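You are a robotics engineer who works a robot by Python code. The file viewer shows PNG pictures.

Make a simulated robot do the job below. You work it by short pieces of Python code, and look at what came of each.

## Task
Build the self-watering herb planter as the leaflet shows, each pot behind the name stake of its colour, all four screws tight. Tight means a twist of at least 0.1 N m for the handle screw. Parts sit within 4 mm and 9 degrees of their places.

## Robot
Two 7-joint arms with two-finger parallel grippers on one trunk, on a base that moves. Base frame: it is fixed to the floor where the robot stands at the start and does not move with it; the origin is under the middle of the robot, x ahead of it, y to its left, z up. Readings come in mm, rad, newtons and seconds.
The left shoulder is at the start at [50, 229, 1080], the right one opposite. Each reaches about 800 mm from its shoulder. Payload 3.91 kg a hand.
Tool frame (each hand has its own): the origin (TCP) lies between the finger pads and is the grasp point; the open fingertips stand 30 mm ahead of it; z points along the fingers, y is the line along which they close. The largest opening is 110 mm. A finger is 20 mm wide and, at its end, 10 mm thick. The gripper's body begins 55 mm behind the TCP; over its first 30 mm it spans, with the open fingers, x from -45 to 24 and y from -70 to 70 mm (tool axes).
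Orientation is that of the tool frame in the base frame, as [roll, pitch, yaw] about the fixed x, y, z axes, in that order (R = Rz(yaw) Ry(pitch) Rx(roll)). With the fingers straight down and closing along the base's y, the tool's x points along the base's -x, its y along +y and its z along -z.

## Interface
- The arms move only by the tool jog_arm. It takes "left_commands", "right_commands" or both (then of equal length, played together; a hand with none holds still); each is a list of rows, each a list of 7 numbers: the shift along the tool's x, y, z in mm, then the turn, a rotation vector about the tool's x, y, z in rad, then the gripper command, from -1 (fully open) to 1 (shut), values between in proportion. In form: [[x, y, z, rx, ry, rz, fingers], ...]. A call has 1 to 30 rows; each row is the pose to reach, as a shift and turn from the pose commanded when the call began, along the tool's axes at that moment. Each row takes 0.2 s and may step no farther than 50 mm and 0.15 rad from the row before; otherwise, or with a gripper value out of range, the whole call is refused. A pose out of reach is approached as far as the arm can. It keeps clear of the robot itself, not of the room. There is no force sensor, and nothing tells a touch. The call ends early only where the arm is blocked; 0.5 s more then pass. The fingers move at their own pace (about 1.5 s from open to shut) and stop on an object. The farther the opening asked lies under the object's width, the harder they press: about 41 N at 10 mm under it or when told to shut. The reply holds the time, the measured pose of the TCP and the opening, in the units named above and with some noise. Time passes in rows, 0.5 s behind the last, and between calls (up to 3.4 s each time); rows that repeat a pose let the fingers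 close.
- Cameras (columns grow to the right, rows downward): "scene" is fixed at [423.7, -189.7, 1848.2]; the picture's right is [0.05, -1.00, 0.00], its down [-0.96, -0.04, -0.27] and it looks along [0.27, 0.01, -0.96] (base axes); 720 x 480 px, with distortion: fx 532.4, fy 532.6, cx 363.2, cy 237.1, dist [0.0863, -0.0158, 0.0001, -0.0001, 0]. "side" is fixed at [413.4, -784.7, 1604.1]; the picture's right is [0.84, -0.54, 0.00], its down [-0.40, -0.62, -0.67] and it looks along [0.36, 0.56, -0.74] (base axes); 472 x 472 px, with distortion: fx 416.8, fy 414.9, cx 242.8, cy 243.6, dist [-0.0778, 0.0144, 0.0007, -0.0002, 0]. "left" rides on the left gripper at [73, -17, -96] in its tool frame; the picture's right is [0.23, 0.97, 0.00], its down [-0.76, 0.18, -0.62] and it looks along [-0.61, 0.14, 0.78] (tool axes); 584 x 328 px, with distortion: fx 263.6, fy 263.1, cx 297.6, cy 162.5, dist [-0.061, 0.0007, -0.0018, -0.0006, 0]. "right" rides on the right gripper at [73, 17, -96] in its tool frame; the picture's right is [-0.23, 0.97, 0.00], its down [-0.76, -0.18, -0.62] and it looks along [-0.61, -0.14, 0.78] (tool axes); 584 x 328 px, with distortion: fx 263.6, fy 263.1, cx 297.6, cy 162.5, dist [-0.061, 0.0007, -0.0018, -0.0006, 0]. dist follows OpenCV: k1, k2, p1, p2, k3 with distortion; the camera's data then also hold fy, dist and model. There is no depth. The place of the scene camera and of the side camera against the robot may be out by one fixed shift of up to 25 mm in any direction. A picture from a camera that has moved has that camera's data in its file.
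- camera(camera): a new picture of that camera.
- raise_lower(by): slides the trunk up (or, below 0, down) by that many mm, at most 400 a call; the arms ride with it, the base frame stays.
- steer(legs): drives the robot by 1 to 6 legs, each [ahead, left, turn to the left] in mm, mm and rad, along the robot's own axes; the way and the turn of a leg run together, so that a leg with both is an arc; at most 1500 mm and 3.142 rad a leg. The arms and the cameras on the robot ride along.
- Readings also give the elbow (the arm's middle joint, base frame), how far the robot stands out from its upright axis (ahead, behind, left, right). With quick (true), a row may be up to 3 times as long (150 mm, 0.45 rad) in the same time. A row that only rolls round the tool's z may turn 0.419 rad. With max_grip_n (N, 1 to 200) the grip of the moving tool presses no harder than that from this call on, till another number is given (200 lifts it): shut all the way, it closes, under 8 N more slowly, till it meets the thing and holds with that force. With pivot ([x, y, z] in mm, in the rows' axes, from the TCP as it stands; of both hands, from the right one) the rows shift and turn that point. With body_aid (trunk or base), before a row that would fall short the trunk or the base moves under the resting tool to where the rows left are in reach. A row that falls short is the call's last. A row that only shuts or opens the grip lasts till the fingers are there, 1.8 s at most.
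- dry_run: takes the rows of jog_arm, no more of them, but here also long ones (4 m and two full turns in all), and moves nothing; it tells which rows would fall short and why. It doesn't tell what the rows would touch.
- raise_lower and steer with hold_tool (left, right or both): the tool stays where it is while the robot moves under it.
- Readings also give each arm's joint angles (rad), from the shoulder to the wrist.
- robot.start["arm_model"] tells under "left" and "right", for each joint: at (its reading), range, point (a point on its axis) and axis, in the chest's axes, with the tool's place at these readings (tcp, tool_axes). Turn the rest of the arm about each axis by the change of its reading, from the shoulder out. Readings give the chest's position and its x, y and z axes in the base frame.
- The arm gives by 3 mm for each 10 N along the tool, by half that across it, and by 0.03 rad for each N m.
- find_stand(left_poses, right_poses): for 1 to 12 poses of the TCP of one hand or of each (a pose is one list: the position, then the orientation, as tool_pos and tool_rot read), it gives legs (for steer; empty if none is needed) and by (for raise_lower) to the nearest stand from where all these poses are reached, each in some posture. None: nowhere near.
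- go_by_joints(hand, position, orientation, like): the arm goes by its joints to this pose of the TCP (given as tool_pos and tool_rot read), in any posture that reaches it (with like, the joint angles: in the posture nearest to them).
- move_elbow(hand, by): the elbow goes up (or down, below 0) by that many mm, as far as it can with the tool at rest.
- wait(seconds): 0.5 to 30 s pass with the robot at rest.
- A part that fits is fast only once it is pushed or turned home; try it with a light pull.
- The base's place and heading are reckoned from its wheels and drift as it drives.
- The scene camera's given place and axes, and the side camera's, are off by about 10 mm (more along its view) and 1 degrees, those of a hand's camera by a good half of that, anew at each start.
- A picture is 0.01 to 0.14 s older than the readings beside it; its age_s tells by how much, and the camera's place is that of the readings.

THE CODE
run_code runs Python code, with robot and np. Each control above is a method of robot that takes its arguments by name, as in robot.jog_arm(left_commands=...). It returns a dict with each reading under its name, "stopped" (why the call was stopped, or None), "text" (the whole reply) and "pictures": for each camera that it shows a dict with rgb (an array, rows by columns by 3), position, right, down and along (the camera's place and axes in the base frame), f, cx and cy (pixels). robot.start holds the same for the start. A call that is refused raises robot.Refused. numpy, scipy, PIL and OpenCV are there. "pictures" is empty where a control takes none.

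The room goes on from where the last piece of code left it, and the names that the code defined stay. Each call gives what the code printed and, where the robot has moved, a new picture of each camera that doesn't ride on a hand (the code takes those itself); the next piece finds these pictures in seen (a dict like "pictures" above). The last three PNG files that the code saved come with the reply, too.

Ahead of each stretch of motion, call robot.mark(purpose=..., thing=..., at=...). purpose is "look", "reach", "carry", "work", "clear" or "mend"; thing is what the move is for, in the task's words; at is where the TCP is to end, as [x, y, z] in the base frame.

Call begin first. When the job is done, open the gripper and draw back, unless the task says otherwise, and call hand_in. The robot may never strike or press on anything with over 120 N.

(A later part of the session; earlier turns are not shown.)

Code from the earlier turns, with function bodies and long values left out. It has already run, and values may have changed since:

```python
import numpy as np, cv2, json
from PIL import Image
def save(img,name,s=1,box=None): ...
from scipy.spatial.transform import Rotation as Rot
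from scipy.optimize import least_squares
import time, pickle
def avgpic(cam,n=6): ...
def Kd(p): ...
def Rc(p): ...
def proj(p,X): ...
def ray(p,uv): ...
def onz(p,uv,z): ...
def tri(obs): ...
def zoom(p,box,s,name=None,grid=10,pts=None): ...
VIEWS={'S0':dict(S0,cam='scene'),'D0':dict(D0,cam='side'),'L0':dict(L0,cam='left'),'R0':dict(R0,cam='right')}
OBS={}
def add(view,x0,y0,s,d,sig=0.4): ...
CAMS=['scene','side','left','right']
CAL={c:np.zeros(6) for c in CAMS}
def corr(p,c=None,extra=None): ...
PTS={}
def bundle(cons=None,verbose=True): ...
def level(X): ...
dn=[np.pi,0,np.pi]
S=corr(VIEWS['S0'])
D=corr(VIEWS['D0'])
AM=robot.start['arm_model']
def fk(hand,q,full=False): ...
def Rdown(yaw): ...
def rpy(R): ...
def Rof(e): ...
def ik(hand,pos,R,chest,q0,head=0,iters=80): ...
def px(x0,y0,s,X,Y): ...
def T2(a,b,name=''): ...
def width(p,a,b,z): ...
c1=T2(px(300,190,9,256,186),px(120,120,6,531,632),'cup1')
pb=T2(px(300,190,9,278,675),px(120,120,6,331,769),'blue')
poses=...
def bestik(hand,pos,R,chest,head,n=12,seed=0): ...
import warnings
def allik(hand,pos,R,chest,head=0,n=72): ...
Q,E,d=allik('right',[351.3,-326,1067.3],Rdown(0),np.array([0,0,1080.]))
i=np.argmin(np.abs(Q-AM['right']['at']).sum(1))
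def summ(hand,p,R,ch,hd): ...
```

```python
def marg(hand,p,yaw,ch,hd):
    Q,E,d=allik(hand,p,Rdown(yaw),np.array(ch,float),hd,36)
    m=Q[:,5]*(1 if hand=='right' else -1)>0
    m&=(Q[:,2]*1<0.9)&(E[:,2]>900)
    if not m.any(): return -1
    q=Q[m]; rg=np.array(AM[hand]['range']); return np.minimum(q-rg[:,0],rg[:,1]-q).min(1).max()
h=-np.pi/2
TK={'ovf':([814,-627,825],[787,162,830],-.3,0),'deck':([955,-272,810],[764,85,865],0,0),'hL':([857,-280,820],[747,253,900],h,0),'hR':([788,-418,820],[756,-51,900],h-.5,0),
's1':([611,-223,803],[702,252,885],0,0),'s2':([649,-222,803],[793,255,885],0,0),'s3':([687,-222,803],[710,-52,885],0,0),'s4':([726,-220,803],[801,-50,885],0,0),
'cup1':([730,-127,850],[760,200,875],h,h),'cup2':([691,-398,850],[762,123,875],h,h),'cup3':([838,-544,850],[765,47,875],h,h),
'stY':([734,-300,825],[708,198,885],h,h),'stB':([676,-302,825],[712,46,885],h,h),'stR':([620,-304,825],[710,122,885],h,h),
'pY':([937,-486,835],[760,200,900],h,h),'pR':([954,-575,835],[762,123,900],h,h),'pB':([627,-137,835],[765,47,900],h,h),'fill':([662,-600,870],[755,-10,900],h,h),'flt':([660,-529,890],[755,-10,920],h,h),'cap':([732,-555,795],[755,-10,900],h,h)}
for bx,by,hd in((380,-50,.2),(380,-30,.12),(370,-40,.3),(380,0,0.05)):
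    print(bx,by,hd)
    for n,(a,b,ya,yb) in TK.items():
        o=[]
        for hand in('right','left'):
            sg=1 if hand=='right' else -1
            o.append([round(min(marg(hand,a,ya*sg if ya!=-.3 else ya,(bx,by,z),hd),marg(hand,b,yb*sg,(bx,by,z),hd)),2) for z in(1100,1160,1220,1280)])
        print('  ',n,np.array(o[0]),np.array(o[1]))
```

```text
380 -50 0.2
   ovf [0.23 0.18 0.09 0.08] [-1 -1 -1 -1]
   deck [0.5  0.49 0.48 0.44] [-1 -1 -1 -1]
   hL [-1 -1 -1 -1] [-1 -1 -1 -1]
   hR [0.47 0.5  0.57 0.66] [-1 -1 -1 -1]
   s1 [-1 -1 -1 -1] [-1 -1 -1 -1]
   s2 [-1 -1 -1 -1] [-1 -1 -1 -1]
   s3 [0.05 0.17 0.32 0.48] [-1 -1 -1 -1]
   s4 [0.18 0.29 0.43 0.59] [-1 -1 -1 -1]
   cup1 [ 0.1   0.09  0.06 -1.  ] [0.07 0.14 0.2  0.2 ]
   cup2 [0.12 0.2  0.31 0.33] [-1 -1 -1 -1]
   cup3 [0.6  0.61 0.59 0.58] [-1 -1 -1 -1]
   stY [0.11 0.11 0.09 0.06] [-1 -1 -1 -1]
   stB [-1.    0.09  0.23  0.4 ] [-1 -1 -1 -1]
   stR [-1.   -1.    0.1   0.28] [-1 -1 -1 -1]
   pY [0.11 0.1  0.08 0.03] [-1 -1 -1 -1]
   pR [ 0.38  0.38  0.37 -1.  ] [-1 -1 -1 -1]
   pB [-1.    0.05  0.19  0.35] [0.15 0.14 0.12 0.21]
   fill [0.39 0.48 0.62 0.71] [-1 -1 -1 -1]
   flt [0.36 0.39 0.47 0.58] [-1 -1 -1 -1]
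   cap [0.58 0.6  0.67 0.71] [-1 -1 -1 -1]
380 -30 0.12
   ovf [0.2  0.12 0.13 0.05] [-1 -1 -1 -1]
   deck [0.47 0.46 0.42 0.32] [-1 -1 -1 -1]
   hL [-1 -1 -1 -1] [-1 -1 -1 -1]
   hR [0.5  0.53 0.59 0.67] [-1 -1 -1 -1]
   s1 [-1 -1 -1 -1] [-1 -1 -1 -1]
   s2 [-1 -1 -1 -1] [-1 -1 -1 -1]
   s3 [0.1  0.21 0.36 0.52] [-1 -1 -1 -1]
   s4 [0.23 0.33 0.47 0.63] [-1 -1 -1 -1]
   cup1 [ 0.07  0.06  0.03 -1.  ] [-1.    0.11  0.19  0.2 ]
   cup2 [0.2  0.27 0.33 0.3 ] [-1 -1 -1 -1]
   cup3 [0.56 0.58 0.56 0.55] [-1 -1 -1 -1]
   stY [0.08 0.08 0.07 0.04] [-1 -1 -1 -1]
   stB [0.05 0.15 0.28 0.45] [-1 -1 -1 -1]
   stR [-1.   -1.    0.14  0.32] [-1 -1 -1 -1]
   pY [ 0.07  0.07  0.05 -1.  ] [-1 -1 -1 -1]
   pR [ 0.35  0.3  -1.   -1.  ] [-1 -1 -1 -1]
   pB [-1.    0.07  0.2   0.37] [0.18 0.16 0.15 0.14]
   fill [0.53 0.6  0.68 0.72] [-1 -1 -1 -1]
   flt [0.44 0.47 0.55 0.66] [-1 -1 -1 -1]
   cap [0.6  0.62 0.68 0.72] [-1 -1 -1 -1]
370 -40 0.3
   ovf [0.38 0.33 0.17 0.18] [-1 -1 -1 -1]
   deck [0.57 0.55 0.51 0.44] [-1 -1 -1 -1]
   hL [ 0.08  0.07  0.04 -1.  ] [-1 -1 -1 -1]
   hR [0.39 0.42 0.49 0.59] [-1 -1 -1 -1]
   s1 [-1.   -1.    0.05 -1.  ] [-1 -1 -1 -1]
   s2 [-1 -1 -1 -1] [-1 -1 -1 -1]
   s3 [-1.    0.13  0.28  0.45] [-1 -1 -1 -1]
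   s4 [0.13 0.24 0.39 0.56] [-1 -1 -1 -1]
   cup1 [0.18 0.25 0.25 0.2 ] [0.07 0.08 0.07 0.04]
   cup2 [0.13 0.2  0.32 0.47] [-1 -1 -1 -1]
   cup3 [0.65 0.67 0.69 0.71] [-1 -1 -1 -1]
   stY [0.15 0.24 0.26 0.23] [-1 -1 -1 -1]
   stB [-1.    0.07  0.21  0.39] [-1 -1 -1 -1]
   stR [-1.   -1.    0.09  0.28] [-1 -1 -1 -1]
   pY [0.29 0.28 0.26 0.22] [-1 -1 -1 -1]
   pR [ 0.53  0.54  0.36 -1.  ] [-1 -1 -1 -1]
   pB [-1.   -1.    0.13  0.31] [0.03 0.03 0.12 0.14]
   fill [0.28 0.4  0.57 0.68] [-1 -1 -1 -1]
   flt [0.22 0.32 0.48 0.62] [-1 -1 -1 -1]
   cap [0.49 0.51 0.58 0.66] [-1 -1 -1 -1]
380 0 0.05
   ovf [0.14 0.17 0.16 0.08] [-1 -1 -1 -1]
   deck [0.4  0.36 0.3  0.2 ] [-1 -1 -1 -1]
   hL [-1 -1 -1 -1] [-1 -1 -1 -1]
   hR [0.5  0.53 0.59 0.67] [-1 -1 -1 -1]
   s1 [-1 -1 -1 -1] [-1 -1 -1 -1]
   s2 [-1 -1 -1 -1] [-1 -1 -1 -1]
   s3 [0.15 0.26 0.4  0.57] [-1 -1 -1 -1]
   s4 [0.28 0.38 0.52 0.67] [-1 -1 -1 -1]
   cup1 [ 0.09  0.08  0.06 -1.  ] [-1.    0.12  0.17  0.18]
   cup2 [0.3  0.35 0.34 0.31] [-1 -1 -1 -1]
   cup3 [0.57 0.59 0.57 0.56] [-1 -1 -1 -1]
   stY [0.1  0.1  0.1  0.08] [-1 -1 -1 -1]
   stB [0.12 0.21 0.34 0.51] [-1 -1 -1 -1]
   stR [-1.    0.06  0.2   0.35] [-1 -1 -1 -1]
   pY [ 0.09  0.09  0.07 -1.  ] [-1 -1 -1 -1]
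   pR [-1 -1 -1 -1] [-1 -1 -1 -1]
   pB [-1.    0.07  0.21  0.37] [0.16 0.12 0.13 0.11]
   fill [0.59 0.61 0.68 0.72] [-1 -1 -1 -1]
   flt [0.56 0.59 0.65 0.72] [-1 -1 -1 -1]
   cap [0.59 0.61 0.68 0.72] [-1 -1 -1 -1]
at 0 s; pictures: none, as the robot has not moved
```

```python
print(robot.find_stand(right_poses=[[1000,-270,1100]+dn])['text'])
robot.mark(purpose='reach',thing='overflow tube',at=[801,-227,1067])
r=robot.steer(legs=[[362,-74,0.3]])
print(r['text'])
LAST=r
def snap(cam,name,n=4):
    p=avgpic(cam,n); p['cam']=cam; VIEWS[name]=p; return p
L1=snap('left','L1'); R1=snap('right','R1')
zoom(L1,(0,0,584,240),2.5,'a.png',grid=20); zoom(R1,(0,0,584,240),2.5,'b.png',grid=20)
```

```text
legs: [[375.0, -75.0, 0.0], [0.0, 0.0, 0.524]]
by: 0.0
clock: 2.5
left_tool_pos: [792.1, 204.7, 1086.7]
left_tool_rot: [3.141, 0.001, -2.847]
left_opening: 110.0
left_joint angles: [1.772, 0.375, -1.222, 1.436, 1.714, -2.011, 1.126]
left_elbow: [594.9, 390.7, 1146.4]
right_tool_pos: [799.2, -229.3, 1067.5]
right_tool_rot: [-3.141, 0.0, -2.846]
right_opening: 109.9
right_joint angles: [-0.148, 2.162, 0.44, 1.997, -0.935, 1.539, -2.548]
right_elbow: [597.7, -454.3, 1256.8]
trunk travel left (down, up): [-300.0, 203.0]
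robot x, y, heading: [366.8, -15.1, 0.293]
stands out: [517.0, 295.0, 396.0, 556.0]
chest position: [367.3, -18.9, 1079.8]
chest axes: [[0.957, 0.2901, 0.0004], [-0.2901, 0.957, 0.0001], [-0.0004, -0.0002, 1.0]]
at 2 s; pictures: scene, side, a.png, b.png
```

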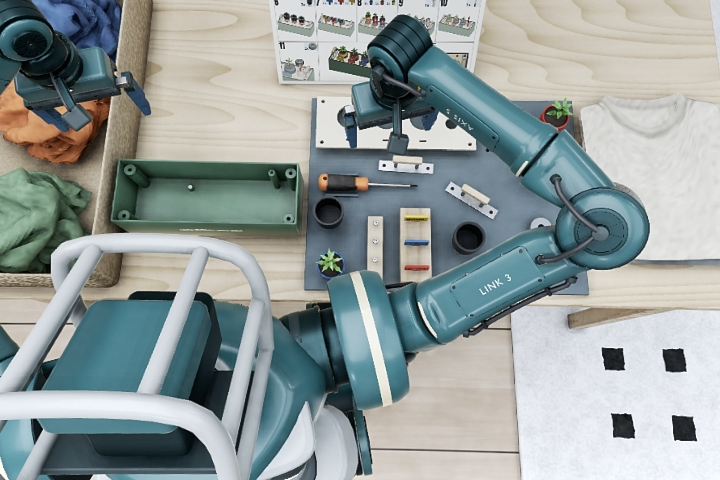

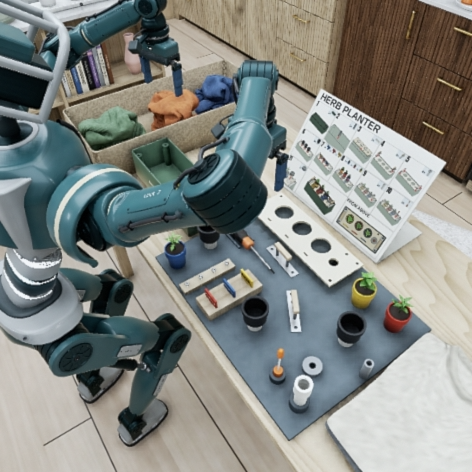

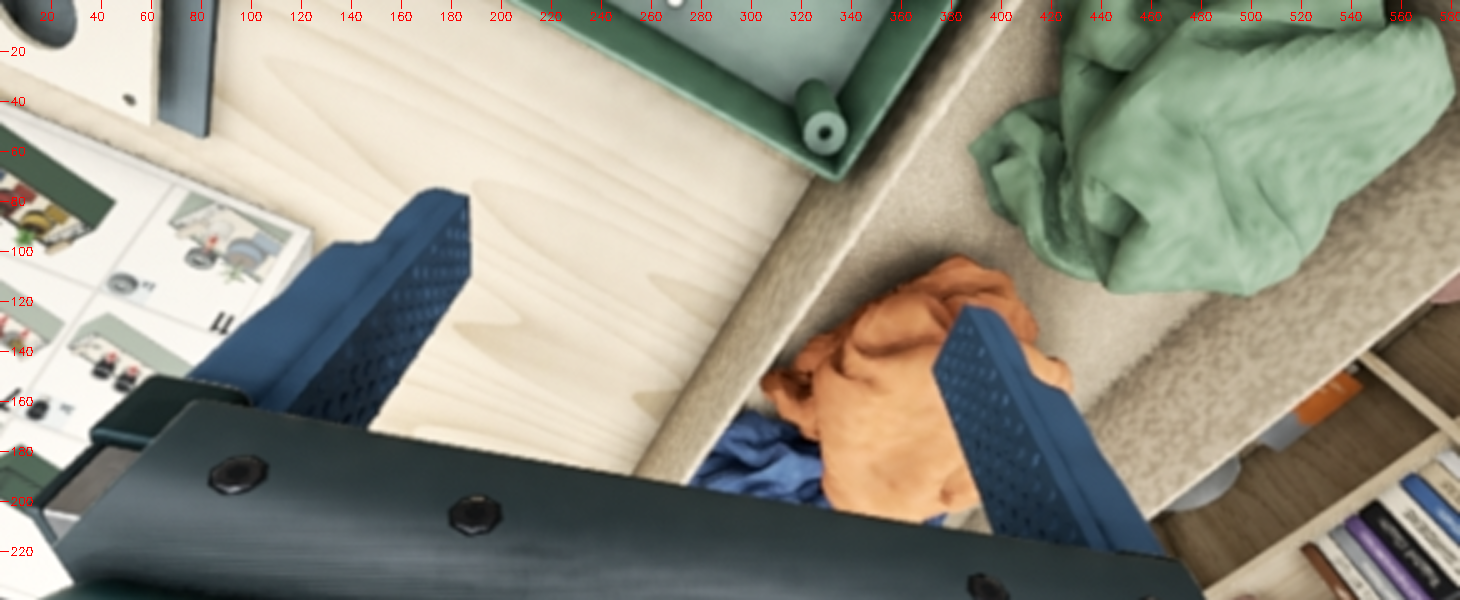

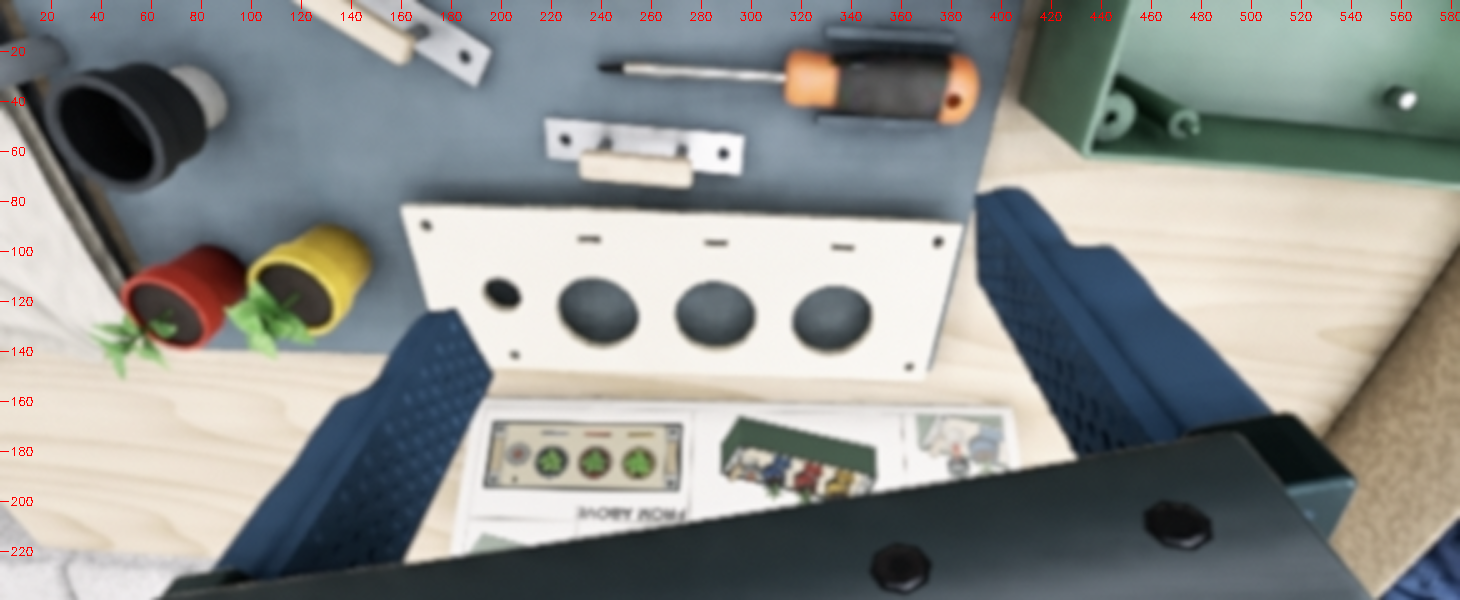

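```python
def gray(p): return p['fl'].mean(2) if 'fl' in p else p['rgb'].astype(float).mean(2)
def blob(p,uv,rad,sign=-1,it=4):
    g=gray(p); u,v=uv
    for i in range(it):
        x0,x1,y0,y1=max(0,int(u-rad-2)),min(g.shape[1],int(u+rad+3)),max(0,int(v-rad-2)),min(g.shape[0],int(v+rad+3))
        Y,X=np.mgrid[y0:y1,x0:x1]; d=np.hypot(X-u,Y-v); w=sign*g[y0:y1,x0:x1]
        bg=np.median(w[(d>rad-1)&(d<rad+.7)]); pk=w[d<rad].max()
        w=np.clip((w-bg)/(pk-bg+1e-6)-.25,0,.55)*np.clip(rad+.5-d,0,1)
        u,v=(w*X).sum()/w.sum(),(w*Y).sum()/w.sum()
    return u,v
def addb(view,x0,y0,s,d,rad=3.5,sig=.2,sign=-1):
    for n,(X,Y) in d.items():
        u0=px(x0,y0,s,X,Y); u=blob(VIEWS[view],u0,rad,sign)
        if np.hypot(u[0]-u0[0],u[1]-u0[1])>1.5: print('moved',view,n,np.round(np.subtract(u,u0),1))
        OBS[(view,n)]=(u[0],u[1],sig)
for v in('S0','D0'):
    for n in 'dkBL dkFL dkBR dkFR dkPin h1a h1b h2b cap ovf pBL pFL pBR pFR'.split():
        if v=='D0' and n[0]=='p': continue
        u=blob(VIEWS[v],OBS[(v,n)][:2],{'cap':5,'ovf':4}.get(n,3.2)); OBS[(v,n)]=(u[0],u[1],.15)
addb('R1',0,0,2.5,dict(dkFR=(426,225),dkFL=(938,242),dkBL=(909,367),dkPin=(515,355),h1b=(566,140),h1a=(723,154),h2b=(465,56),pBR=(1114,117)))
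add('R1',0,0,2.5,dict(sl3=(589,239),sl2=(716,243),sl1=(843,247),spig=(1408,99),rBR=(1088,152),sdtip=(598,67)),.5)
addb('L1',0,0,2.5,dict(pBL=(825,133),dkBL=(129,100)),4)
add('L1',0,0,2.5,dict(rBL=(838,179),matBL=(207,137)),.5); add('S0',300,90,9,dict(matBL=(109,72)))
for v in('L0','R0'): VIEWS[v]['stand']='0'
STAND='A'
for v in('L1','R1'): VIEWS[v]['stand']='A'
SOFF={'0':np.zeros(3),'A':np.zeros(3)}; SCEN={'0':np.array([0,0.]),'A':np.array([367,-18.])}
VOFF={}
def corr(p,c=None,so=None,vo=None):
    c=CAL[p['cam']] if c is None else c
    R=Rc(p); q=dict(p); R2=R@Rot.from_rotvec(c[:3]).as_matrix(); pos=np.array(p['position'])+R@c[3:]
    if 'stand' in p:
        so=SOFF[p['stand']] if so is None else so; cc=np.r_[SCEN[p['stand']],0]
        Rz=Rot.from_euler('z',so[2]).as_matrix(); R2=Rz@R2; pos=Rz@(pos-cc)+cc+[so[0],so[1],0]
        vo=VOFF.get(p.get('name'),None) if vo is None else vo
        if vo is not None: R2=Rot.from_rotvec(vo[:3]).as_matrix()@R2; pos=pos+vo[3:]
    q['position']=pos; q['right'],q['down'],q['along']=R2.T
    return q
for v in VIEWS: VIEWS[v]['name']=v
def snap(cam,name,n=4):
    p=avgpic(cam,n); p['cam']=cam; p['name']=name
    if cam in('left','right'): p['stand']=STAND
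    VIEWS[name]=p; return p
VSIG=(.0015,.5)
def bundle(cons=None,verbose=1,extra=None):
    from collections import Counter
    cnt=Counter(n for v,n in OBS); names=sorted(n for n in cnt if cnt[n]>=2)
    X0=np.array([PTS[n] if n in PTS else tri([(corr(VIEWS[v]),OBS[(v,n)][:2]) for v,n2 in OBS if n2==n])[0] for n in names])
    idx={n:i for i,n in enumerate(names)}; byv={}
    for (v,n),o in OBS.items():
        if n in idx: byv.setdefault(v,[]).append((idx[n],)+tuple(o))
    byv={v:np.array(a) for v,a in byv.items()}
    st=[s for s in SOFF if s!='A']; hv=[v for v in byv if 'stand' in VIEWS[v]]
    n0=24; n1=n0+3*len(st); n2=n1+6*len(hv)
    def unpack(x):
        cal={c:x[6*i:6*i+6] for i,c in enumerate(CAMS)}; so={s:x[n0+3*i:n0+3*i+3] for i,s in enumerate(st)}; so['A']=np.zeros(3)
        vo={v:x[n1+6*i:n1+6*i+6] for i,v in enumerate(hv)}; return cal,so,vo,x[n2:].reshape(-1,3)
    cache={}
    def f(x):
        cal,so,vo,X=unpack(x); r=[]
        for v,a in byv.items():
            p=VIEWS[v]; s_=so.get(p.get('stand')); v_=vo.get(v); XX=X[a[:,0].astype(int)]
            key=cal[p['cam']].tobytes()+(b'' if s_ is None else s_.tobytes()+v_.tobytes())+XX.tobytes()
            c=cache.setdefault(v,{})
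            if key not in c:
                if len(c)>200: c.clear()
                e=((proj(corr(p,cal[p['cam']],s_,v_),XX)-a[:,1:3])/a[:,3:4]).ravel()
                c[key]=np.sign(e)*np.sqrt(8*(np.sqrt(1+e*e/4)-1))
            r.append(c[key])
        for c in CAMS:
            fixed=c in('scene','side'); r.append(cal[c][:3]/(0.015 if fixed else 0.008)); r.append(cal[c][3:]/(18 if fixed else 4))
        for s in st: r.append(so[s]/[6,6,.012])
        for v in hv: r.append(vo[v][:3]/VSIG[0]); r.append(vo[v][3:]/VSIG[1])
        if cons: r.append(np.array(cons({n:X[i] for n,i in idx.items()})))
        if extra: r.append(np.array(extra(cal)))
        return np.concatenate(r)
    x0=np.concatenate([CAL[c] for c in CAMS]+[SOFF[s] for s in st]+[VOFF.get(v,np.zeros(6)) for v in hv]+[X0.ravel()])
    sc=np.r_[np.tile([.001]*3+[1]*3,4),np.tile([1,1,.001],len(st)),np.tile([.001]*3+[1]*3,len(hv)),np.ones(X0.size)]
    s=least_squares(f,x0,x_scale=sc,max_nfev=25)
    cal,so,vo,X=unpack(s.x); CAL.update(cal); SOFF.update(so); VOFF.update(vo)
    for n,i in idx.items(): PTS[n]=X[i]
    sd=np.sqrt(np.diag(np.linalg.inv(s.jac.T@s.jac+1e-9*np.eye(len(x0))))); _,_,_,SX=unpack(sd)
    if verbose:
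        print('cost',round(s.cost,1),'n',len(s.fun)-len(x0))
        for i,c in enumerate(CAMS): print(c,np.round(CAL[c][:3],4),np.round(CAL[c][3:],1),'+-',np.round(sd[6*i:6*i+3],4),np.round(sd[6*i+3:6*i+6],1))
        print({k:np.round(v,3).tolist() for k,v in SOFF.items()})
        for n in names:
            e={v:np.round(proj(corr(VIEWS[v]),PTS[n])[0]-OBS[(v,n)][:2],1).tolist() for v,n2 in OBS if n2==n}
            if verbose==1 or n in verbose: print(n,np.round(PTS[n],1),np.round(SX[idx[n]],1),{v:a for v,a in e.items() if np.hypot(*a)>.55})
def level(X):
    r=[]
    for g in (['matFL','matFR','matBR','matBL'],['dkBL','dkFL','dkBR','dkFR','dkPin'],['pBL','pFL','pBR','pFR'],['rBL','rFL','rBR','rFR'],['s1','s2','s3','s4'],['h1a','h1b','h2b']):
        z=np.array([X[n][2] for n in g if n in X]); r+=list((z-z.mean())/.3)
    d=lambda a,b:np.linalg.norm(X[a]-X[b])
    r+=[(d('dkBL','dkBR')-d('pBL','pBR'))/.3,(d('dkFL','dkFR')-d('pFL','pFR'))/.3,(d('dkBL','dkFL')-d('pBL','pFL'))/.3,(d('dkBR','dkFR')-d('pBR','pFR'))/.3,(d('h1a','h1b')-d('dkBL','dkFL'))/.3]
    return r
t=time.time();bundle(level);print(time.time()-t)
for h_,p in(('left',L1),('right',R1)):
    R_=Rof(LAST[h_+'_tool_rot']); print(R_.T@(p['position']-LAST[h_+'_tool_pos']),np.round(R_.T@Rc(p),4))
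```

```text
cost 1096.1 n 127
scene [-0.0248  0.0068  0.0034] [19.4  7.1 26.9] +- [0.0032 0.0025 0.0044] [4.1 4.4 6.6]
side [-0.0009 -0.0052  0.0086] [  4.   30.6 -16.3] +- [0.0025 0.0036 0.0037] [5.3 5.  8.1]
left [-0.0063  0.0014  0.0008] [ 1.4 -1.3 -5.7] +- [0.0054 0.0049 0.0042] [3.2 3.2 2.9]
right [ 0.0047 -0.0136 -0.0017] [3.1 3.3 5. ] +- [0.0037 0.004  0.004 ] [3.3 3.1 2.9]
{'0': [-0.987, -0.567, -0.002], 'A': [0.0, 0.0, 0.0]}
cap [ 727.2 -562.6  773.5] [3.9 5.6 4.9] {}
dkBL [ 981.5 -106.   787.9] [3.9 3.3 4.8] {}
dkBR [ 989.7 -414.5  787.8] [4.3 4.7 4.8] {}
dkFL [ 888.8 -108.6  788.1] [3.5 3.2 4.8] {}
dkFR [ 896.9 -417.8  788.1] [3.9 4.6 4.8] {}
dkPin [ 988.5 -377.4  788.2] [4.3 4.4 4.8] {}
fill [ 657.  -607.9  857.9] [4.  5.9 4.5] {}
h1a [ 853.2 -240.8  762. ] [3.5 3.5 5. ] {}
h1b [ 850.2 -333.8  762.2] [3.6 4.  5. ] {'R1': [0.6, 0.3]}
h2b [ 761.  -463.4  761.3] [3.7 4.9 5. ] {'S0': [-1.0, -0.8], 'R1': [-62.2, -38.4]}
kbBL [ 754.5 -276.2  782. ] [3.4 3.7 5.2] {}
kbBR [ 755.7 -336.7  784.3] [3.5 4.1 5.2] {}
kbFL [ 602.9 -280.3  780.4] [3.4 3.8 5.2] {}
kbFR [ 604.7 -341.8  783. ] [3.5 4.1 5.2] {}
matBL [1004.6  -78.1  756.4] [4.2 3.3 5. ] {'L1': [-0.2, 0.7], 'S0': [0.0, 0.6]}
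matBR [1019.4 -642.5  756.4] [5.1 6.3 5. ] {}
matFL [584.  -90.  756.4] [3.3 3.1 5. ] {'L0': [-0.1, 0.7]}
matFR [ 598.9 -654.   756.4] [4.3 6.3 5. ] {'R0': [-1.6, 0.2]}
ovf [ 808.9 -635.5  815.3] [4.2 6.1 4.7] {}
pBL [791.1 252.6 836. ] [3.4 3.9 4.5] {}
pBR [799.2 -55.8 836.2] [3.1 3.  4.5] {'D0': [0.6, 0.2]}
pFL [698.4 250.1 836. ] [3.3 3.9 4.5] {'L0': [0.6, -1.0]}
pFR [706.4 -58.9 836.2] [3.  3.  4.5] {'L0': [-1.0, -2.1]}
rBL [804.5 269.1 848.3] [3.4 4.1 4.4] {'L1': [0.5, 0.4]}
rBR [813.4 -68.4 848.4] [3.2 3.1 4.4] {'S0': [-1.2, 0.5], 'R1': [-1.1, 0.4]}
rFL [684.7 265.8 848.2] [3.3 4.1 4.4] {}
rFR [693.3 -74.3 848.2] [3.1 3.  4.4] {'D0': [0.0, -0.6]}
s1 [ 606.3 -230.2  777.6] [3.3 3.5 4.9] {'R0': [0.7, 0.1]}
s2 [ 644.4 -229.2  777.6] [3.2 3.5 4.9] {}
s3 [ 682.7 -228.3  777.7] [3.2 3.5 4.9] {}
s4 [ 721.7 -227.3  777.6] [3.2 3.5 4.9] {}
sbBL [ 737.5 -211.   771.5] [3.3 3.5 5.3] {}
sbBR [ 738.2 -241.7  771.1] [3.3 3.6 5.3] {}
sbFL [ 590.8 -214.7  768.8] [3.4 3.5 5.3] {}
sbFR [ 591.6 -246.1  771.4] [3.4 3.6 5.3] {}
sdtip [ 808.3 -311.7  767.3] [3.5 3.9 5.2] {'R1': [-0.2, 0.6]}
sl1 [ 896.6 -165.5  788.2] [3.6 3.3 5. ] {}
sl2 [ 899.2 -242.2  787.5] [3.7 3.6 5. ] {}
sl3 [ 900.4 -319.2  788.4] [3.8 4.  5. ] {}
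spig [783.8 157.9 769.8] [3.3 3.6 5.3] {'L0': [0.0, 0.7]}
3.508559465408325
[ 71.12896642 -18.04384863 -94.68188667] [[ 2.285e-01 -7.610e-01 -6.071e-01]
 [ 9.735e-01  1.785e-01  1.427e-01]
 [-2.000e-04 -6.237e-01  7.817e-01]]
[ 73.28683333  17.76446708 -96.91054519] [[-2.282e-01 -7.615e-01 -6.066e-01]
 [ 9.736e-01 -1.791e-01 -1.415e-01]
 [-9.000e-04 -6.229e-01  7.823e-01]]
at 2 s; pictures: none, as the robot has not moved
```

```python
OBS[('R1','h2a')]=OBS.pop(('R1','h2b')); addb('S0',300,90,9,dict(h2a=(1372,886)),3.2,.15); PTS.pop('h2b')
bundle(level,verbose=['ovf','spig','h2b'])
def _cam(s):
    a=np.array([-.6070,-s*.1422,.7819]); r_=np.array([-s*.2281,.9736,0]); a/=np.linalg.norm(a); r_-=a*(r_@a); r_/=np.linalg.norm(r_)
    return np.array([73,s*17,-96.]),np.array([r_,np.cross(a,r_),a]).T
TC={'right':_cam(1),'left':_cam(-1)}
def toolof(p):
    t_,R_=TC[p['cam']]; R=Rc(p)@R_.T; return np.array(p['position'])-R@t_,R
CMD={'left':[np.array([792.6,204.6,1086.0]),Rdown(.2945),-1.],'right':[np.array([799.2,-229.0,1067.9]),Rdown(.2945),-1.]}
for h_,p in(('left',L1),('right',R1)): a,b=toolof(p); print(h_,np.round(a,1),np.round(rpy(b),4))
def G(w): return float(np.clip(1-2*w/110,-1,1))
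def path(hand,wps,v=42,w=.13,blend=40,ease=True,start=None):
    """wps: list of (pos,R or None,grip or None); one flowing path with rounded corners"""
    p0,R0_,g0=start or CMD[hand]; P_=[np.array(p0,float)];RR=[R0_];GG=[g0]
    for a in wps:
        a=list(a)+[None]*(3-len(a)); P_.append(P_[-1] if a[0] is None else np.array(a[0],float)); RR.append(RR[-1] if a[1] is None else a[1]); GG.append(GG[-1] if a[2] is None else a[2])
    n=len(P_)-1; rv=[Rot.from_matrix(RR[i].T@RR[i+1]).as_rotvec() for i in range(n)]
    vs=list(v) if np.ndim(v) else [v]*n
    dur=np.array([max(np.linalg.norm(P_[i+1]-P_[i])/vs[i],np.linalg.norm(rv[i])/w,1e-3) for i in range(n)]); T=np.r_[0,np.cumsum(dur)]
    def lin(t):
        i=min(n-1,max(0,np.searchsorted(T,t,'right')-1)); s=(t-T[i])/dur[i]
        return P_[i]+(P_[i+1]-P_[i])*s,RR[i]@Rot.from_rotvec(rv[i]*s).as_matrix(),GG[i+1]
    def at(t):
        p,R,g=lin(t)
        for i in range(1,n):
            la,lb=np.linalg.norm(P_[i]-P_[i-1]),np.linalg.norm(P_[i+1]-P_[i])
            if min(la,lb)<1e-6: continue
            ta,tb=dur[i-1]*min(.45,blend/la),dur[i]*min(.45,blend/lb)
            if T[i]-ta<t<T[i]+tb:
                s=(t-T[i]+ta)/(ta+tb); A=lin(T[i]-ta)[0];B=lin(T[i]+tb)[0]; p=(1-s)**2*A+2*s*(1-s)*P_[i]+s*s*B
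        return p,R,g
    N=max(1,int(np.ceil(T[-1]-1e-6)))
    while True:
        wt=np.ones(N)
        if ease and N>=3: wt=np.r_[.55,np.ones(N-2),.7,.3]
        rows=[at(t) for t in np.cumsum(wt)/wt.sum()*T[-1]]
        pp=[P_[0]]+[a[0] for a in rows]; rr=[RR[0]]+[a[1] for a in rows]
        if max(np.linalg.norm(pp[i+1]-pp[i]) for i in range(len(rows)))<49 and max(Rot.from_matrix(rr[i].T@rr[i+1]).magnitude() for i in range(len(rows)))<max(.147,w*1.1): return rows
        N+=1
def torows(hand,rows):
    p0,R0_,_=CMD[hand]
    return [list(map(float,np.r_[R0_.T@(p-p0),Rot.from_matrix(R0_.T@R).as_rotvec(),g])) for p,R,g in rows]
LOG=[]
def status(r,hands):
    for h_ in hands:
        p=np.array(r[h_+'_tool_pos']);R=Rof(r[h_+'_tool_rot'])
        print(h_,'t',r['clock'],'pos',p,'err',np.round(p-CMD[h_][0],1),'rot err',np.round(Rot.from_matrix(R@CMD[h_][1].T).as_rotvec(),3),'open',r[h_+'_opening'],'q',np.round(r[h_+'_joint angles'],2),'elb',np.round(r[h_+'_elbow']),'chest z',r['chest position'][2])
    if r['stopped']: print('STOPPED',r['stopped'],r['text'])
def play(left=None,right=None,quiet=False,**kw):
    global LAST
    d={k:list(v) for k,v in(('left',left),('right',right)) if v}; n=max(len(v) for v in d.values())
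    for k in d: d[k]+=[d[k][-1]]*(n-len(d[k]))
    for i in range(0,n,30):
        r=robot.jog_arm(**{k+'_commands':torows(k,v[i:i+30]) for k,v in d.items()},**kw); LAST=r
        for k,v in d.items(): a=v[i:i+30][-1]; CMD[k]=[np.array(a[0]),a[1],a[2]]
        LOG.append(({k:list(CMD[k]) for k in d},{k:v for k,v in r.items() if k!='pictures'}))
        if r['stopped']: status(r,d); raise RuntimeError('stopped')
    if not quiet: status(r,d)
    return r
def dry(left=None,right=None):
    d={k:list(v) for k,v in(('left',left),('right',right)) if v}; n=max(len(v) for v in d.values())
    for k in d:
        d[k]+=[d[k][-1]]*(n-len(d[k]))
        if n>30: d[k]=[d[k][i] for i in np.round(np.linspace(0,n-1,30)).astype(int)]
    r=robot.dry_run(**{k+'_commands':torows(k,v) for k,v in d.items()}); print('DRY',r['text']); return r
def go(hand,wps,**kw):
    k2={k:kw.pop(k) for k in('max_grip_n','quiet') if k in kw}
    return play(**{hand:path(hand,wps,**kw)},**k2)
rows=path('right',[([790,-610,920],Rdown(-.3),G(45)),([809,-635,825],Rdown(-.3)),([809,-635,930],),([784,158,930],Rdown(.03)),([784,158,830],)])
dry(right=rows)
```

```text
cost 50.7 n 126
scene [-0.0193  0.0069  0.0041] [16.5 10.4 29.6] +- [0.0031 0.0025 0.0044] [4.1 4.3 6.6]
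side [-0.0008 -0.0015  0.0082] [ -0.5  25.8 -12.6] +- [0.0024 0.0036 0.0037] [5.2 5.  8.1]
left [-0.0088  0.0001 -0.0006] [ 2.1  0.3 -5.5] +- [0.0054 0.0049 0.0042] [3.2 3.2 2.9]
right [-0.0044 -0.0039  0.0011] [1.3 2.1 4.9] +- [0.0036 0.0039 0.004 ] [3.3 3.1 2.9]
{'0': [-0.361, 1.056, -0.003], 'A': [0.0, 0.0, 0.0]}
h2b [ 759.9 -460.6  767.8] [3.6 4.8 4.9] {}
ovf [ 809.6 -630.6  818.7] [4.2 6.1 4.6] {}
spig [784.7 158.5 775.2] [3.3 3.6 5.2] {'L0': [-0.1, 0.9]}
left [ 794.2  204.3 1085.4] [ 3.1407e+00  1.3000e-03 -2.8466e+00]
right [ 798.6 -228.6 1068.4] [ 3.1412e+00 -4.0000e-04 -2.8461e+00]
DRY right hand would fall short: row 9, 10, 11, 12, 27, 28, 29, 30 (row 9: joint 7 at its end (1 is at the shoulder); short by 31.0 mm and 0.0 rad; another posture of the arm reaches the last pose; with body_aid the robot looks for a place from which the rows are in reach)
at 2 s; pictures: scene, side
```

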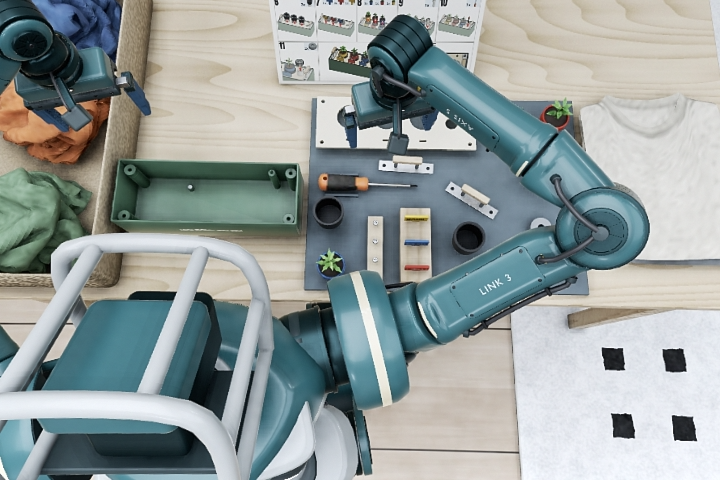

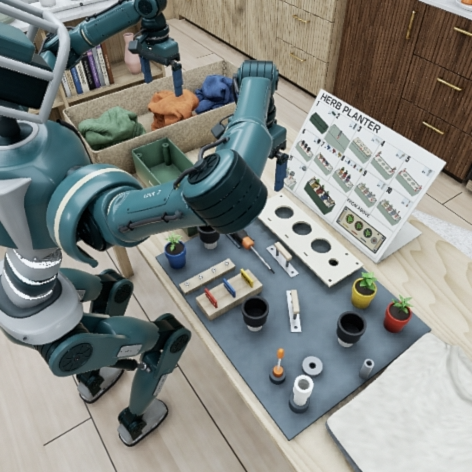

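```python
CMD['left'][0]=np.array([793.0,204.5,1086.0]); CMD['right'][0]=np.array([799.0,-228.9,1068.0])
rows=path('right',[([790,-610,920],Rdown(-.9),G(45)),([809,-635,825],),([809,-635,930],),([784,158,930],Rdown(.03)),([784,158,830],)])
lrows=path('left',[([660,450,1040],Rdown(-1.2))])
dry(left=lrows,right=rows)
```

```text
DRY every row is in reach
at 2 s; pictures: scene, side
```

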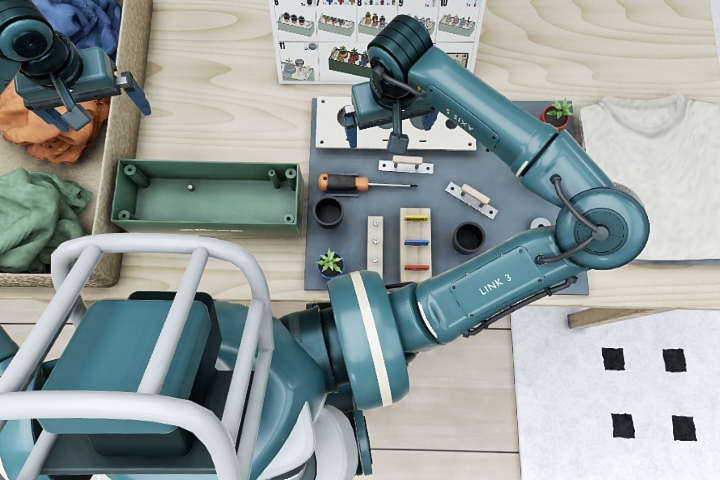

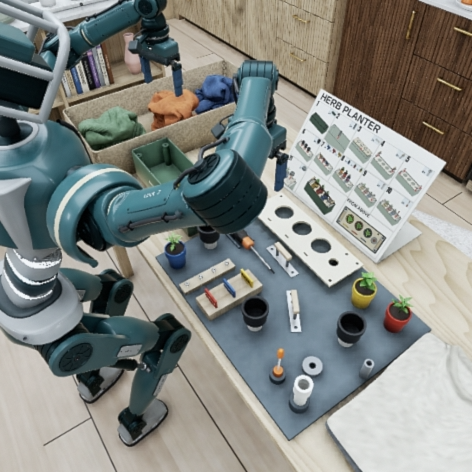

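```python
robot.mark(purpose='reach',thing='overflow tube',at=[809,-631,825])
play(left=lrows,right=path('right',[([790,-540,965],Rdown(-.7))]))
R2=snap('right','R2'); L2=snap('left','L2')
def show(p,name,box=(0,0,584,240),s=2.5,names=None):
    q=corr(p); pts=[]
    for n,X in PTS.items():
        if (X-q['position'])@q['along']>20 and np.linalg.norm(((X-q['position'])@Rc(q))[:2])/((X-q['position'])@q['along'])<1.4: pts.append(proj(q,X)[0])
    zoom(p,box,s,name,grid=20 if s<5 else 10,pts=pts)
show(R2,'a.png'); show(L2,'b.png')
```

```text
left t 5.5 pos [ 660.2  450.3 1039.5] err [ 0.2  0.3 -0.5] rot err [-0.002  0.002 -0.005] open 110.0 q [ 1.9   1.19 -1.49  1.77  1.78 -1.92 -0.88] elb [ 390.  519. 1121.] chest z 1080.5
right t 5.5 pos [ 790.3 -538.6  965.2] err [0.3 1.4 0.2] rot err [ 0.003  0.001 -0.004] open 109.9 q [ 0.73  2.05 -0.89  1.63 -1.22  1.45 -2.46] elb [ 494. -515. 1184.] chest z 1080.5
at 6 s; pictures: scene, side, a.png, b.png
```

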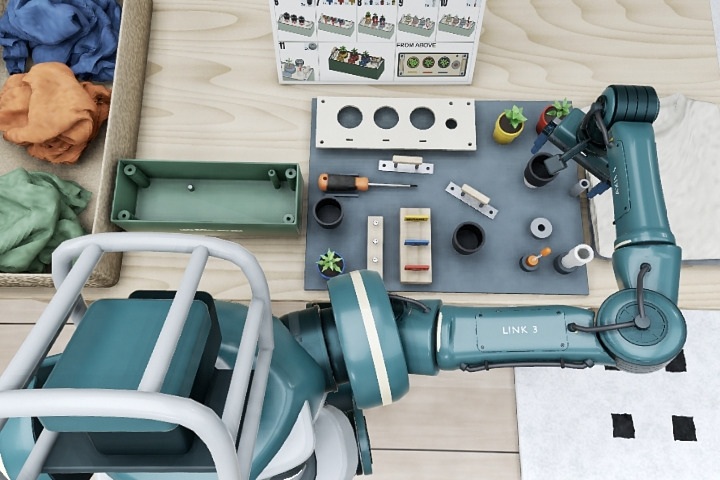

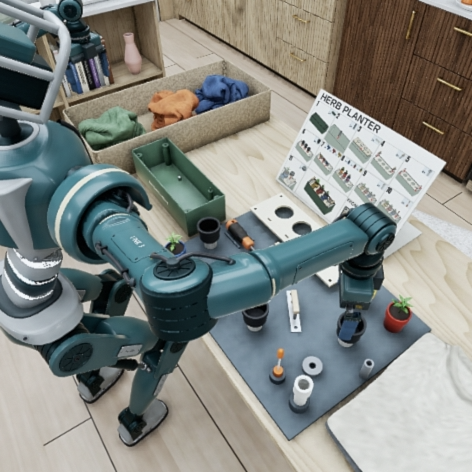

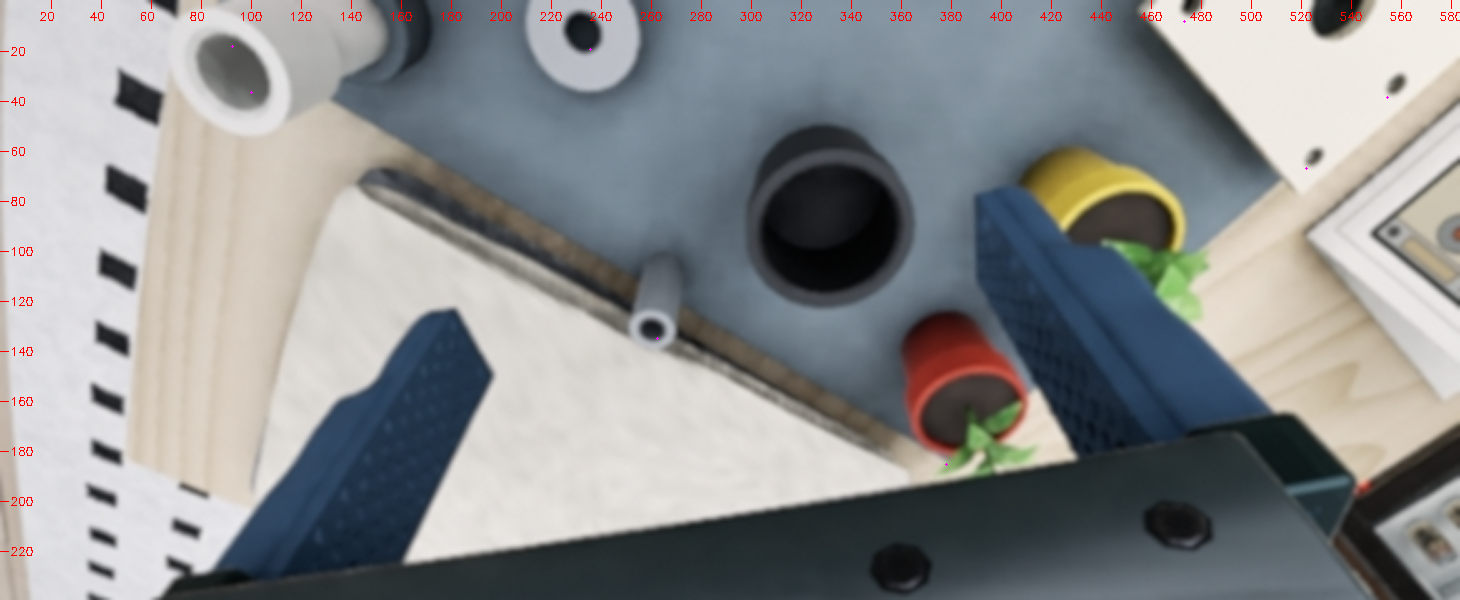

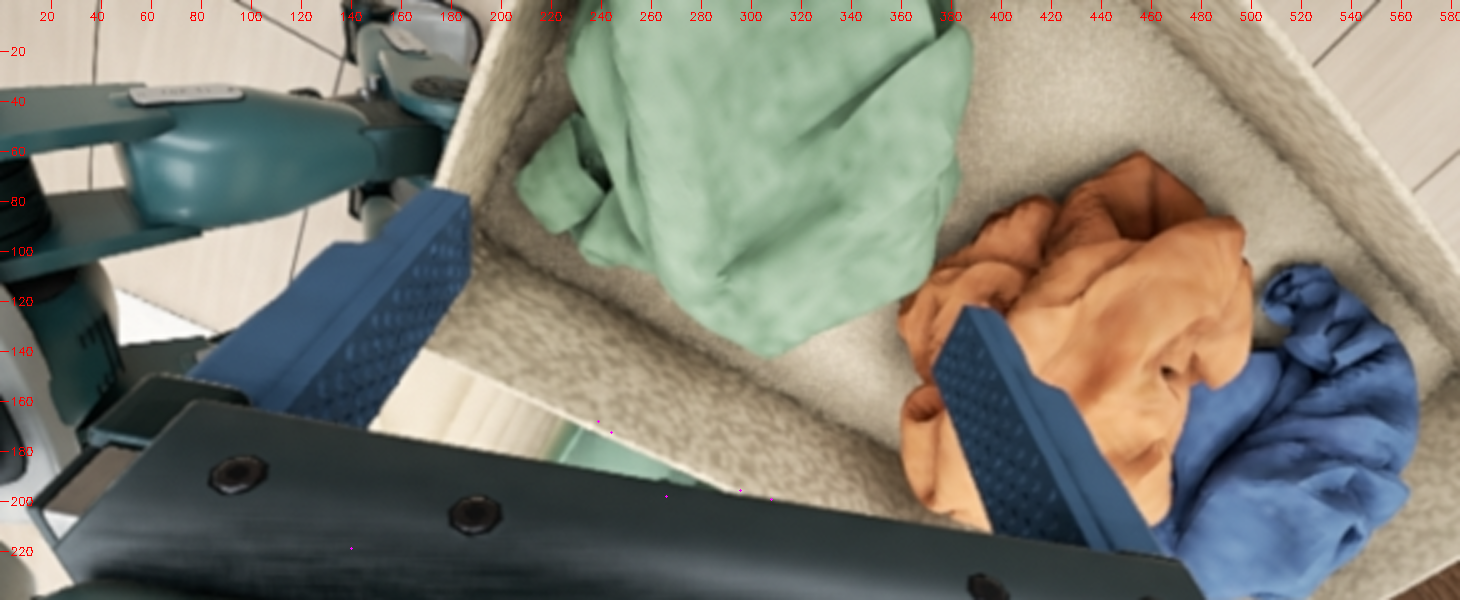

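```python
addb('R2',0,0,2.5,dict(dkBR=(1314,157),dkPin=(1396,85)),5.5,.3)
addb('R2',0,0,2.5,dict(ovf=(652,328)),7.5,.3); addb('R2',0,0,2.5,dict(cap=(583,32)),11,.3)
add('R2',0,0,2.5,dict(fill=(233,71)),.7)
bundle(level,verbose=['ovf','spig','cap','fill','dkBR','dkPin','matFR'])
def camtool(hand,c=None):
    p=dict(VIEWS['R1' if hand=='right' else 'L1']); p.pop('stand'); t_,R_=TC[hand]; p['position']=t_; p['right'],p['down'],p['along']=R_.T
    return corr(p,c)
tips=np.array([[10,55,30],[-10,55,30],[10,-55,30],[-10,-55,30.]])
ims=[]
for hand,p in(('right',R2),('left',L2)):
    print(hand,np.round(proj(camtool(hand,np.zeros(6)),tips),1).tolist(),np.round(proj(camtool(hand),tips),1).tolist())
    pts=proj(camtool(hand),tips)
    ims.append(np.hstack([zoom(p,(140,65,220,165),7,pts=pts),zoom(p,(360,65,440,165),7,pts=pts)]))
Image.fromarray(ims[0]).save('a.png');Image.fromarray(ims[1]).save('b.png')
```

```text
cost 53.7 n 136
scene [-0.0183  0.0084  0.0054] [11.3 10.6 38.2] +- [0.0028 0.0022 0.0038] [2.6 3.3 4.3]
side [-0.0017  0.0005  0.0089] [-6.2 19.4 -1.4] +- [0.0023 0.0032 0.0032] [2.9 3.2 4. ]
left [-0.0081 -0.0014 -0.0001] [ 1.6 -0.1 -6.3] +- [0.0052 0.0049 0.0035] [2.9 3.  2.8]
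right [-0.0056 -0.0048  0.0014] [5.5 1.3 3.9] +- [0.0031 0.0032 0.0034] [1.6 2.2 2.5]
{'0': [4.23, 2.593, -0.003], 'A': [0.0, 0.0, 0.0]}
cap [ 726.5 -549.4  783.7] [1.7 1.6 3.6] {}
dkBR [ 985.6 -404.8  797.4] [2.7 2.  3.5] {}
dkPin [ 984.6 -368.2  797.6] [2.6 2.  3.5] {}
fill [ 657.2 -593.5  866.2] [1.6 1.7 3.3] {}
matFR [ 600.4 -638.8  766.4] [1.6 1.9 3.6] {'R0': [-1.9, 0.2]}
ovf [ 806.8 -621.3  824.7] [2.1 2.  3.4] {}
spig [783.4 157.2 780.8] [2.7 3.1 4. ] {'L0': [-0.0, 1.0]}
right [[399.2, 88.6], [399.2, 122.2], [198.5, 130.9], [213.3, 158.3]] [[392.7, 81.8], [393.3, 117.0], [187.4, 126.5], [203.5, 154.7]]
left [[396.6, 131.0], [381.8, 158.3], [195.8, 88.5], [195.8, 122.2]] [[390.4, 130.3], [376.6, 156.5], [197.6, 89.8], [197.6, 121.9]]
at 6 s; pictures: a.png, b.png
```

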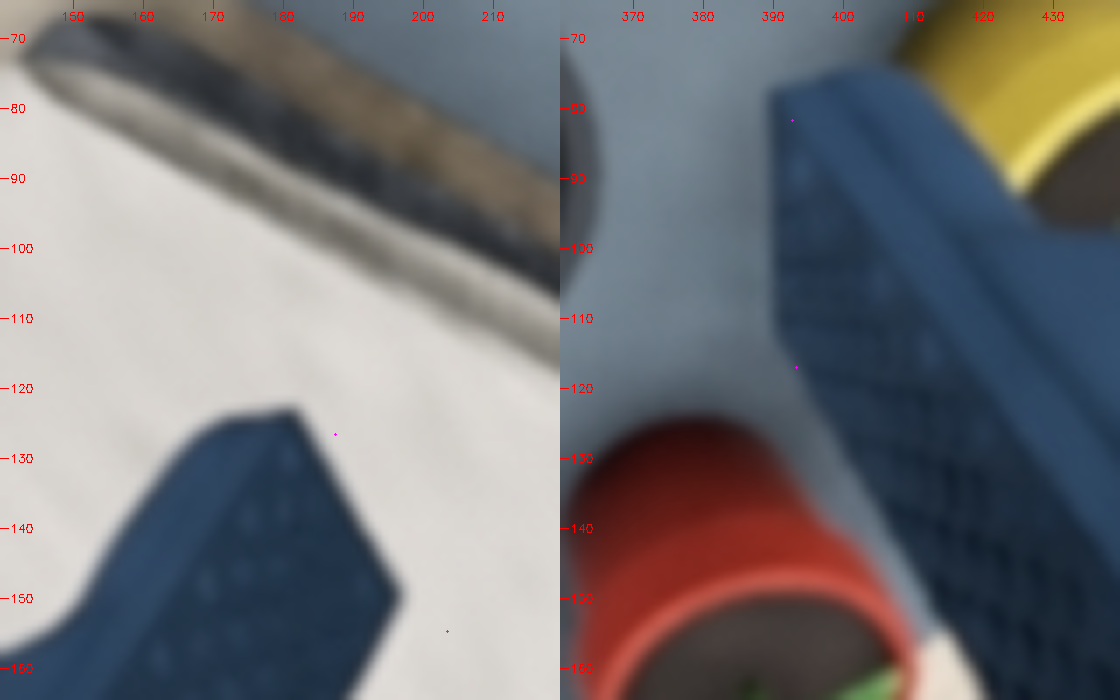

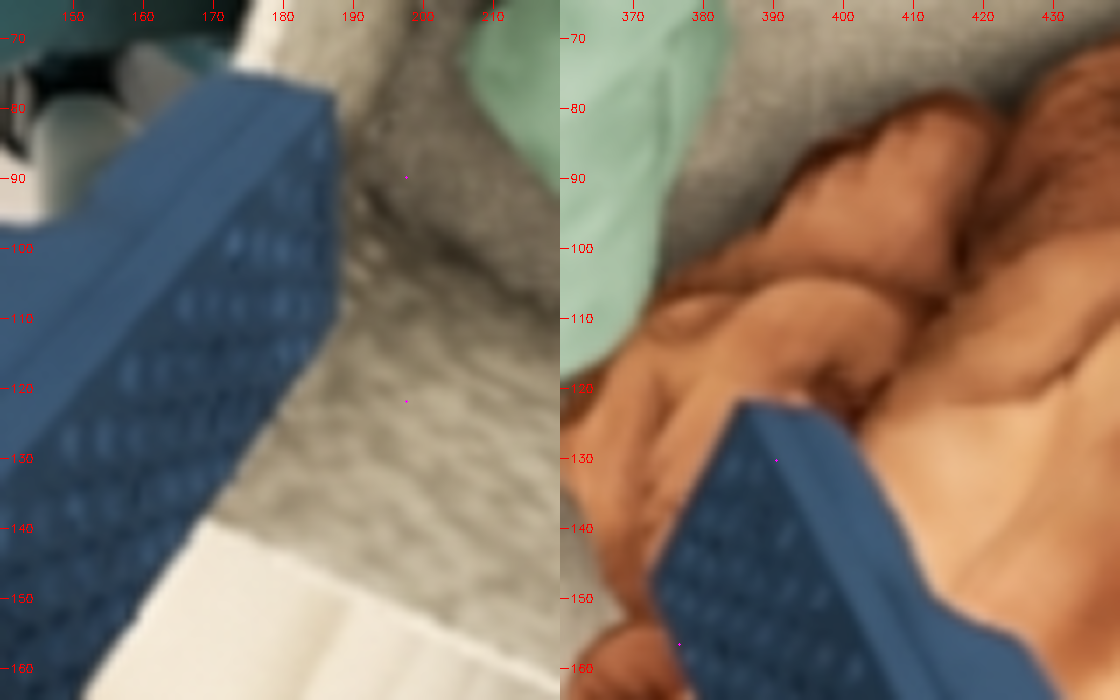

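```python
FT={'right':np.array([[389.3,77.3],[390.3,112],[182.2,122.7],[197.2,149.7]]),'left':np.array([[385,121.3],[372,147.5],[187,78],[188,110]])}
_ct={}
def fing(cal):
    r=[]
    for hand in FT:
        k=(hand,cal[hand].tobytes())
        if k not in _ct:
            if len(_ct)>500:_ct.clear()
            _ct[k]=((proj(camtool(hand,cal[hand]),tips)-FT[hand])/.8).ravel()
        r+=list(_ct[k])
    return r
bundle(level,verbose=['ovf','spig','cap','fill','dkBR','dkPin','matFR','pBL','pBR','pFR','dkBL'],extra=fing)
print(np.round(np.array(fing(CAL))*.8,1))
```

```text
cost 63.7 n 152
scene [-0.0175  0.0092  0.0042] [ 8.3  9.6 30.8] +- [0.0027 0.002  0.0015] [2.3 2.8 1.4]
side [-0.0023  0.0006  0.0077] [-4.4 18.4 -8.2] +- [0.0022 0.0021 0.0018] [2.2 2.5 1.9]
left [-0.0052 -0.0004 -0.0017] [ 5.7  5.7 -2.8] +- [0.0041 0.0028 0.0019] [0.5 0.7 0.6]
right [-0.0076 -0.0053 -0.0001] [8.  3.1 5.7] +- [0.0027 0.0023 0.0017] [0.4 0.4 0.5]
{'0': [-1.039, 2.681, -0.004], 'A': [0.0, 0.0, 0.0]}
cap [ 730.  -551.2  780. ] [0.8 0.9 1.3] {}
dkBL [984.  -98.  793.8] [1.1 0.7 1.1] {}
dkBR [ 992.  -404.7  793.7] [1.  0.8 1.1] {}
dkPin [ 991.  -367.6  793.9] [1.  0.8 1.1] {}
fill [ 659.8 -595.8  863.5] [0.8 1.  1.2] {}
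matFR [ 602.5 -641.8  762.3] [1.  1.1 1.4] {'R0': [-1.8, 0.2]}
ovf [ 811.2 -623.8  821.5] [0.8 1.1 1.2] {}
pBL [794.8 258.3 839.8] [1.1 1.1 1.3] {}
pBR [802.5 -48.3 839.8] [0.8 0.7 1.2] {'D0': [0.7, 0.7]}
pFR [710.2 -50.8 839.9] [0.7 0.7 1.2] {'D0': [0.6, 0.4], 'L0': [-0.6, -2.5]}
spig [787.1 163.7 775.9] [1.2 1.3 1.9] {'L0': [-0.0, 1.0]}
[-0.2 -0.9 -0.2  0.5 -0.6 -0.6  1.1  1.2  0.2 -1.  -0.6  0.4  0.3 -0.4
 -0.   1.3]
at 6 s; pictures: none, as the robot has not moved
```

```python
go('right',[([811,-624,875],Rdown(-.95),G(50))])
R3=snap('right','R3'); show(R3,'a.png')
zoom(R3,(240,20,360,130),8,'b.png',pts=proj(corr(R3),[PTS['ovf']]))
```

```text
right t 6.8 pos [ 809.6 -622.8  876.7] err [-1.4  1.2  1.7] rot err [-0.002 -0.001  0.   ] open 50.2 q [ 0.66  1.85 -1.05  1.25 -1.24  1.3  -2.48] elb [ 537. -523. 1140.] chest z 1080.5
at 7 s; pictures: scene, side, a.png, b.png
```

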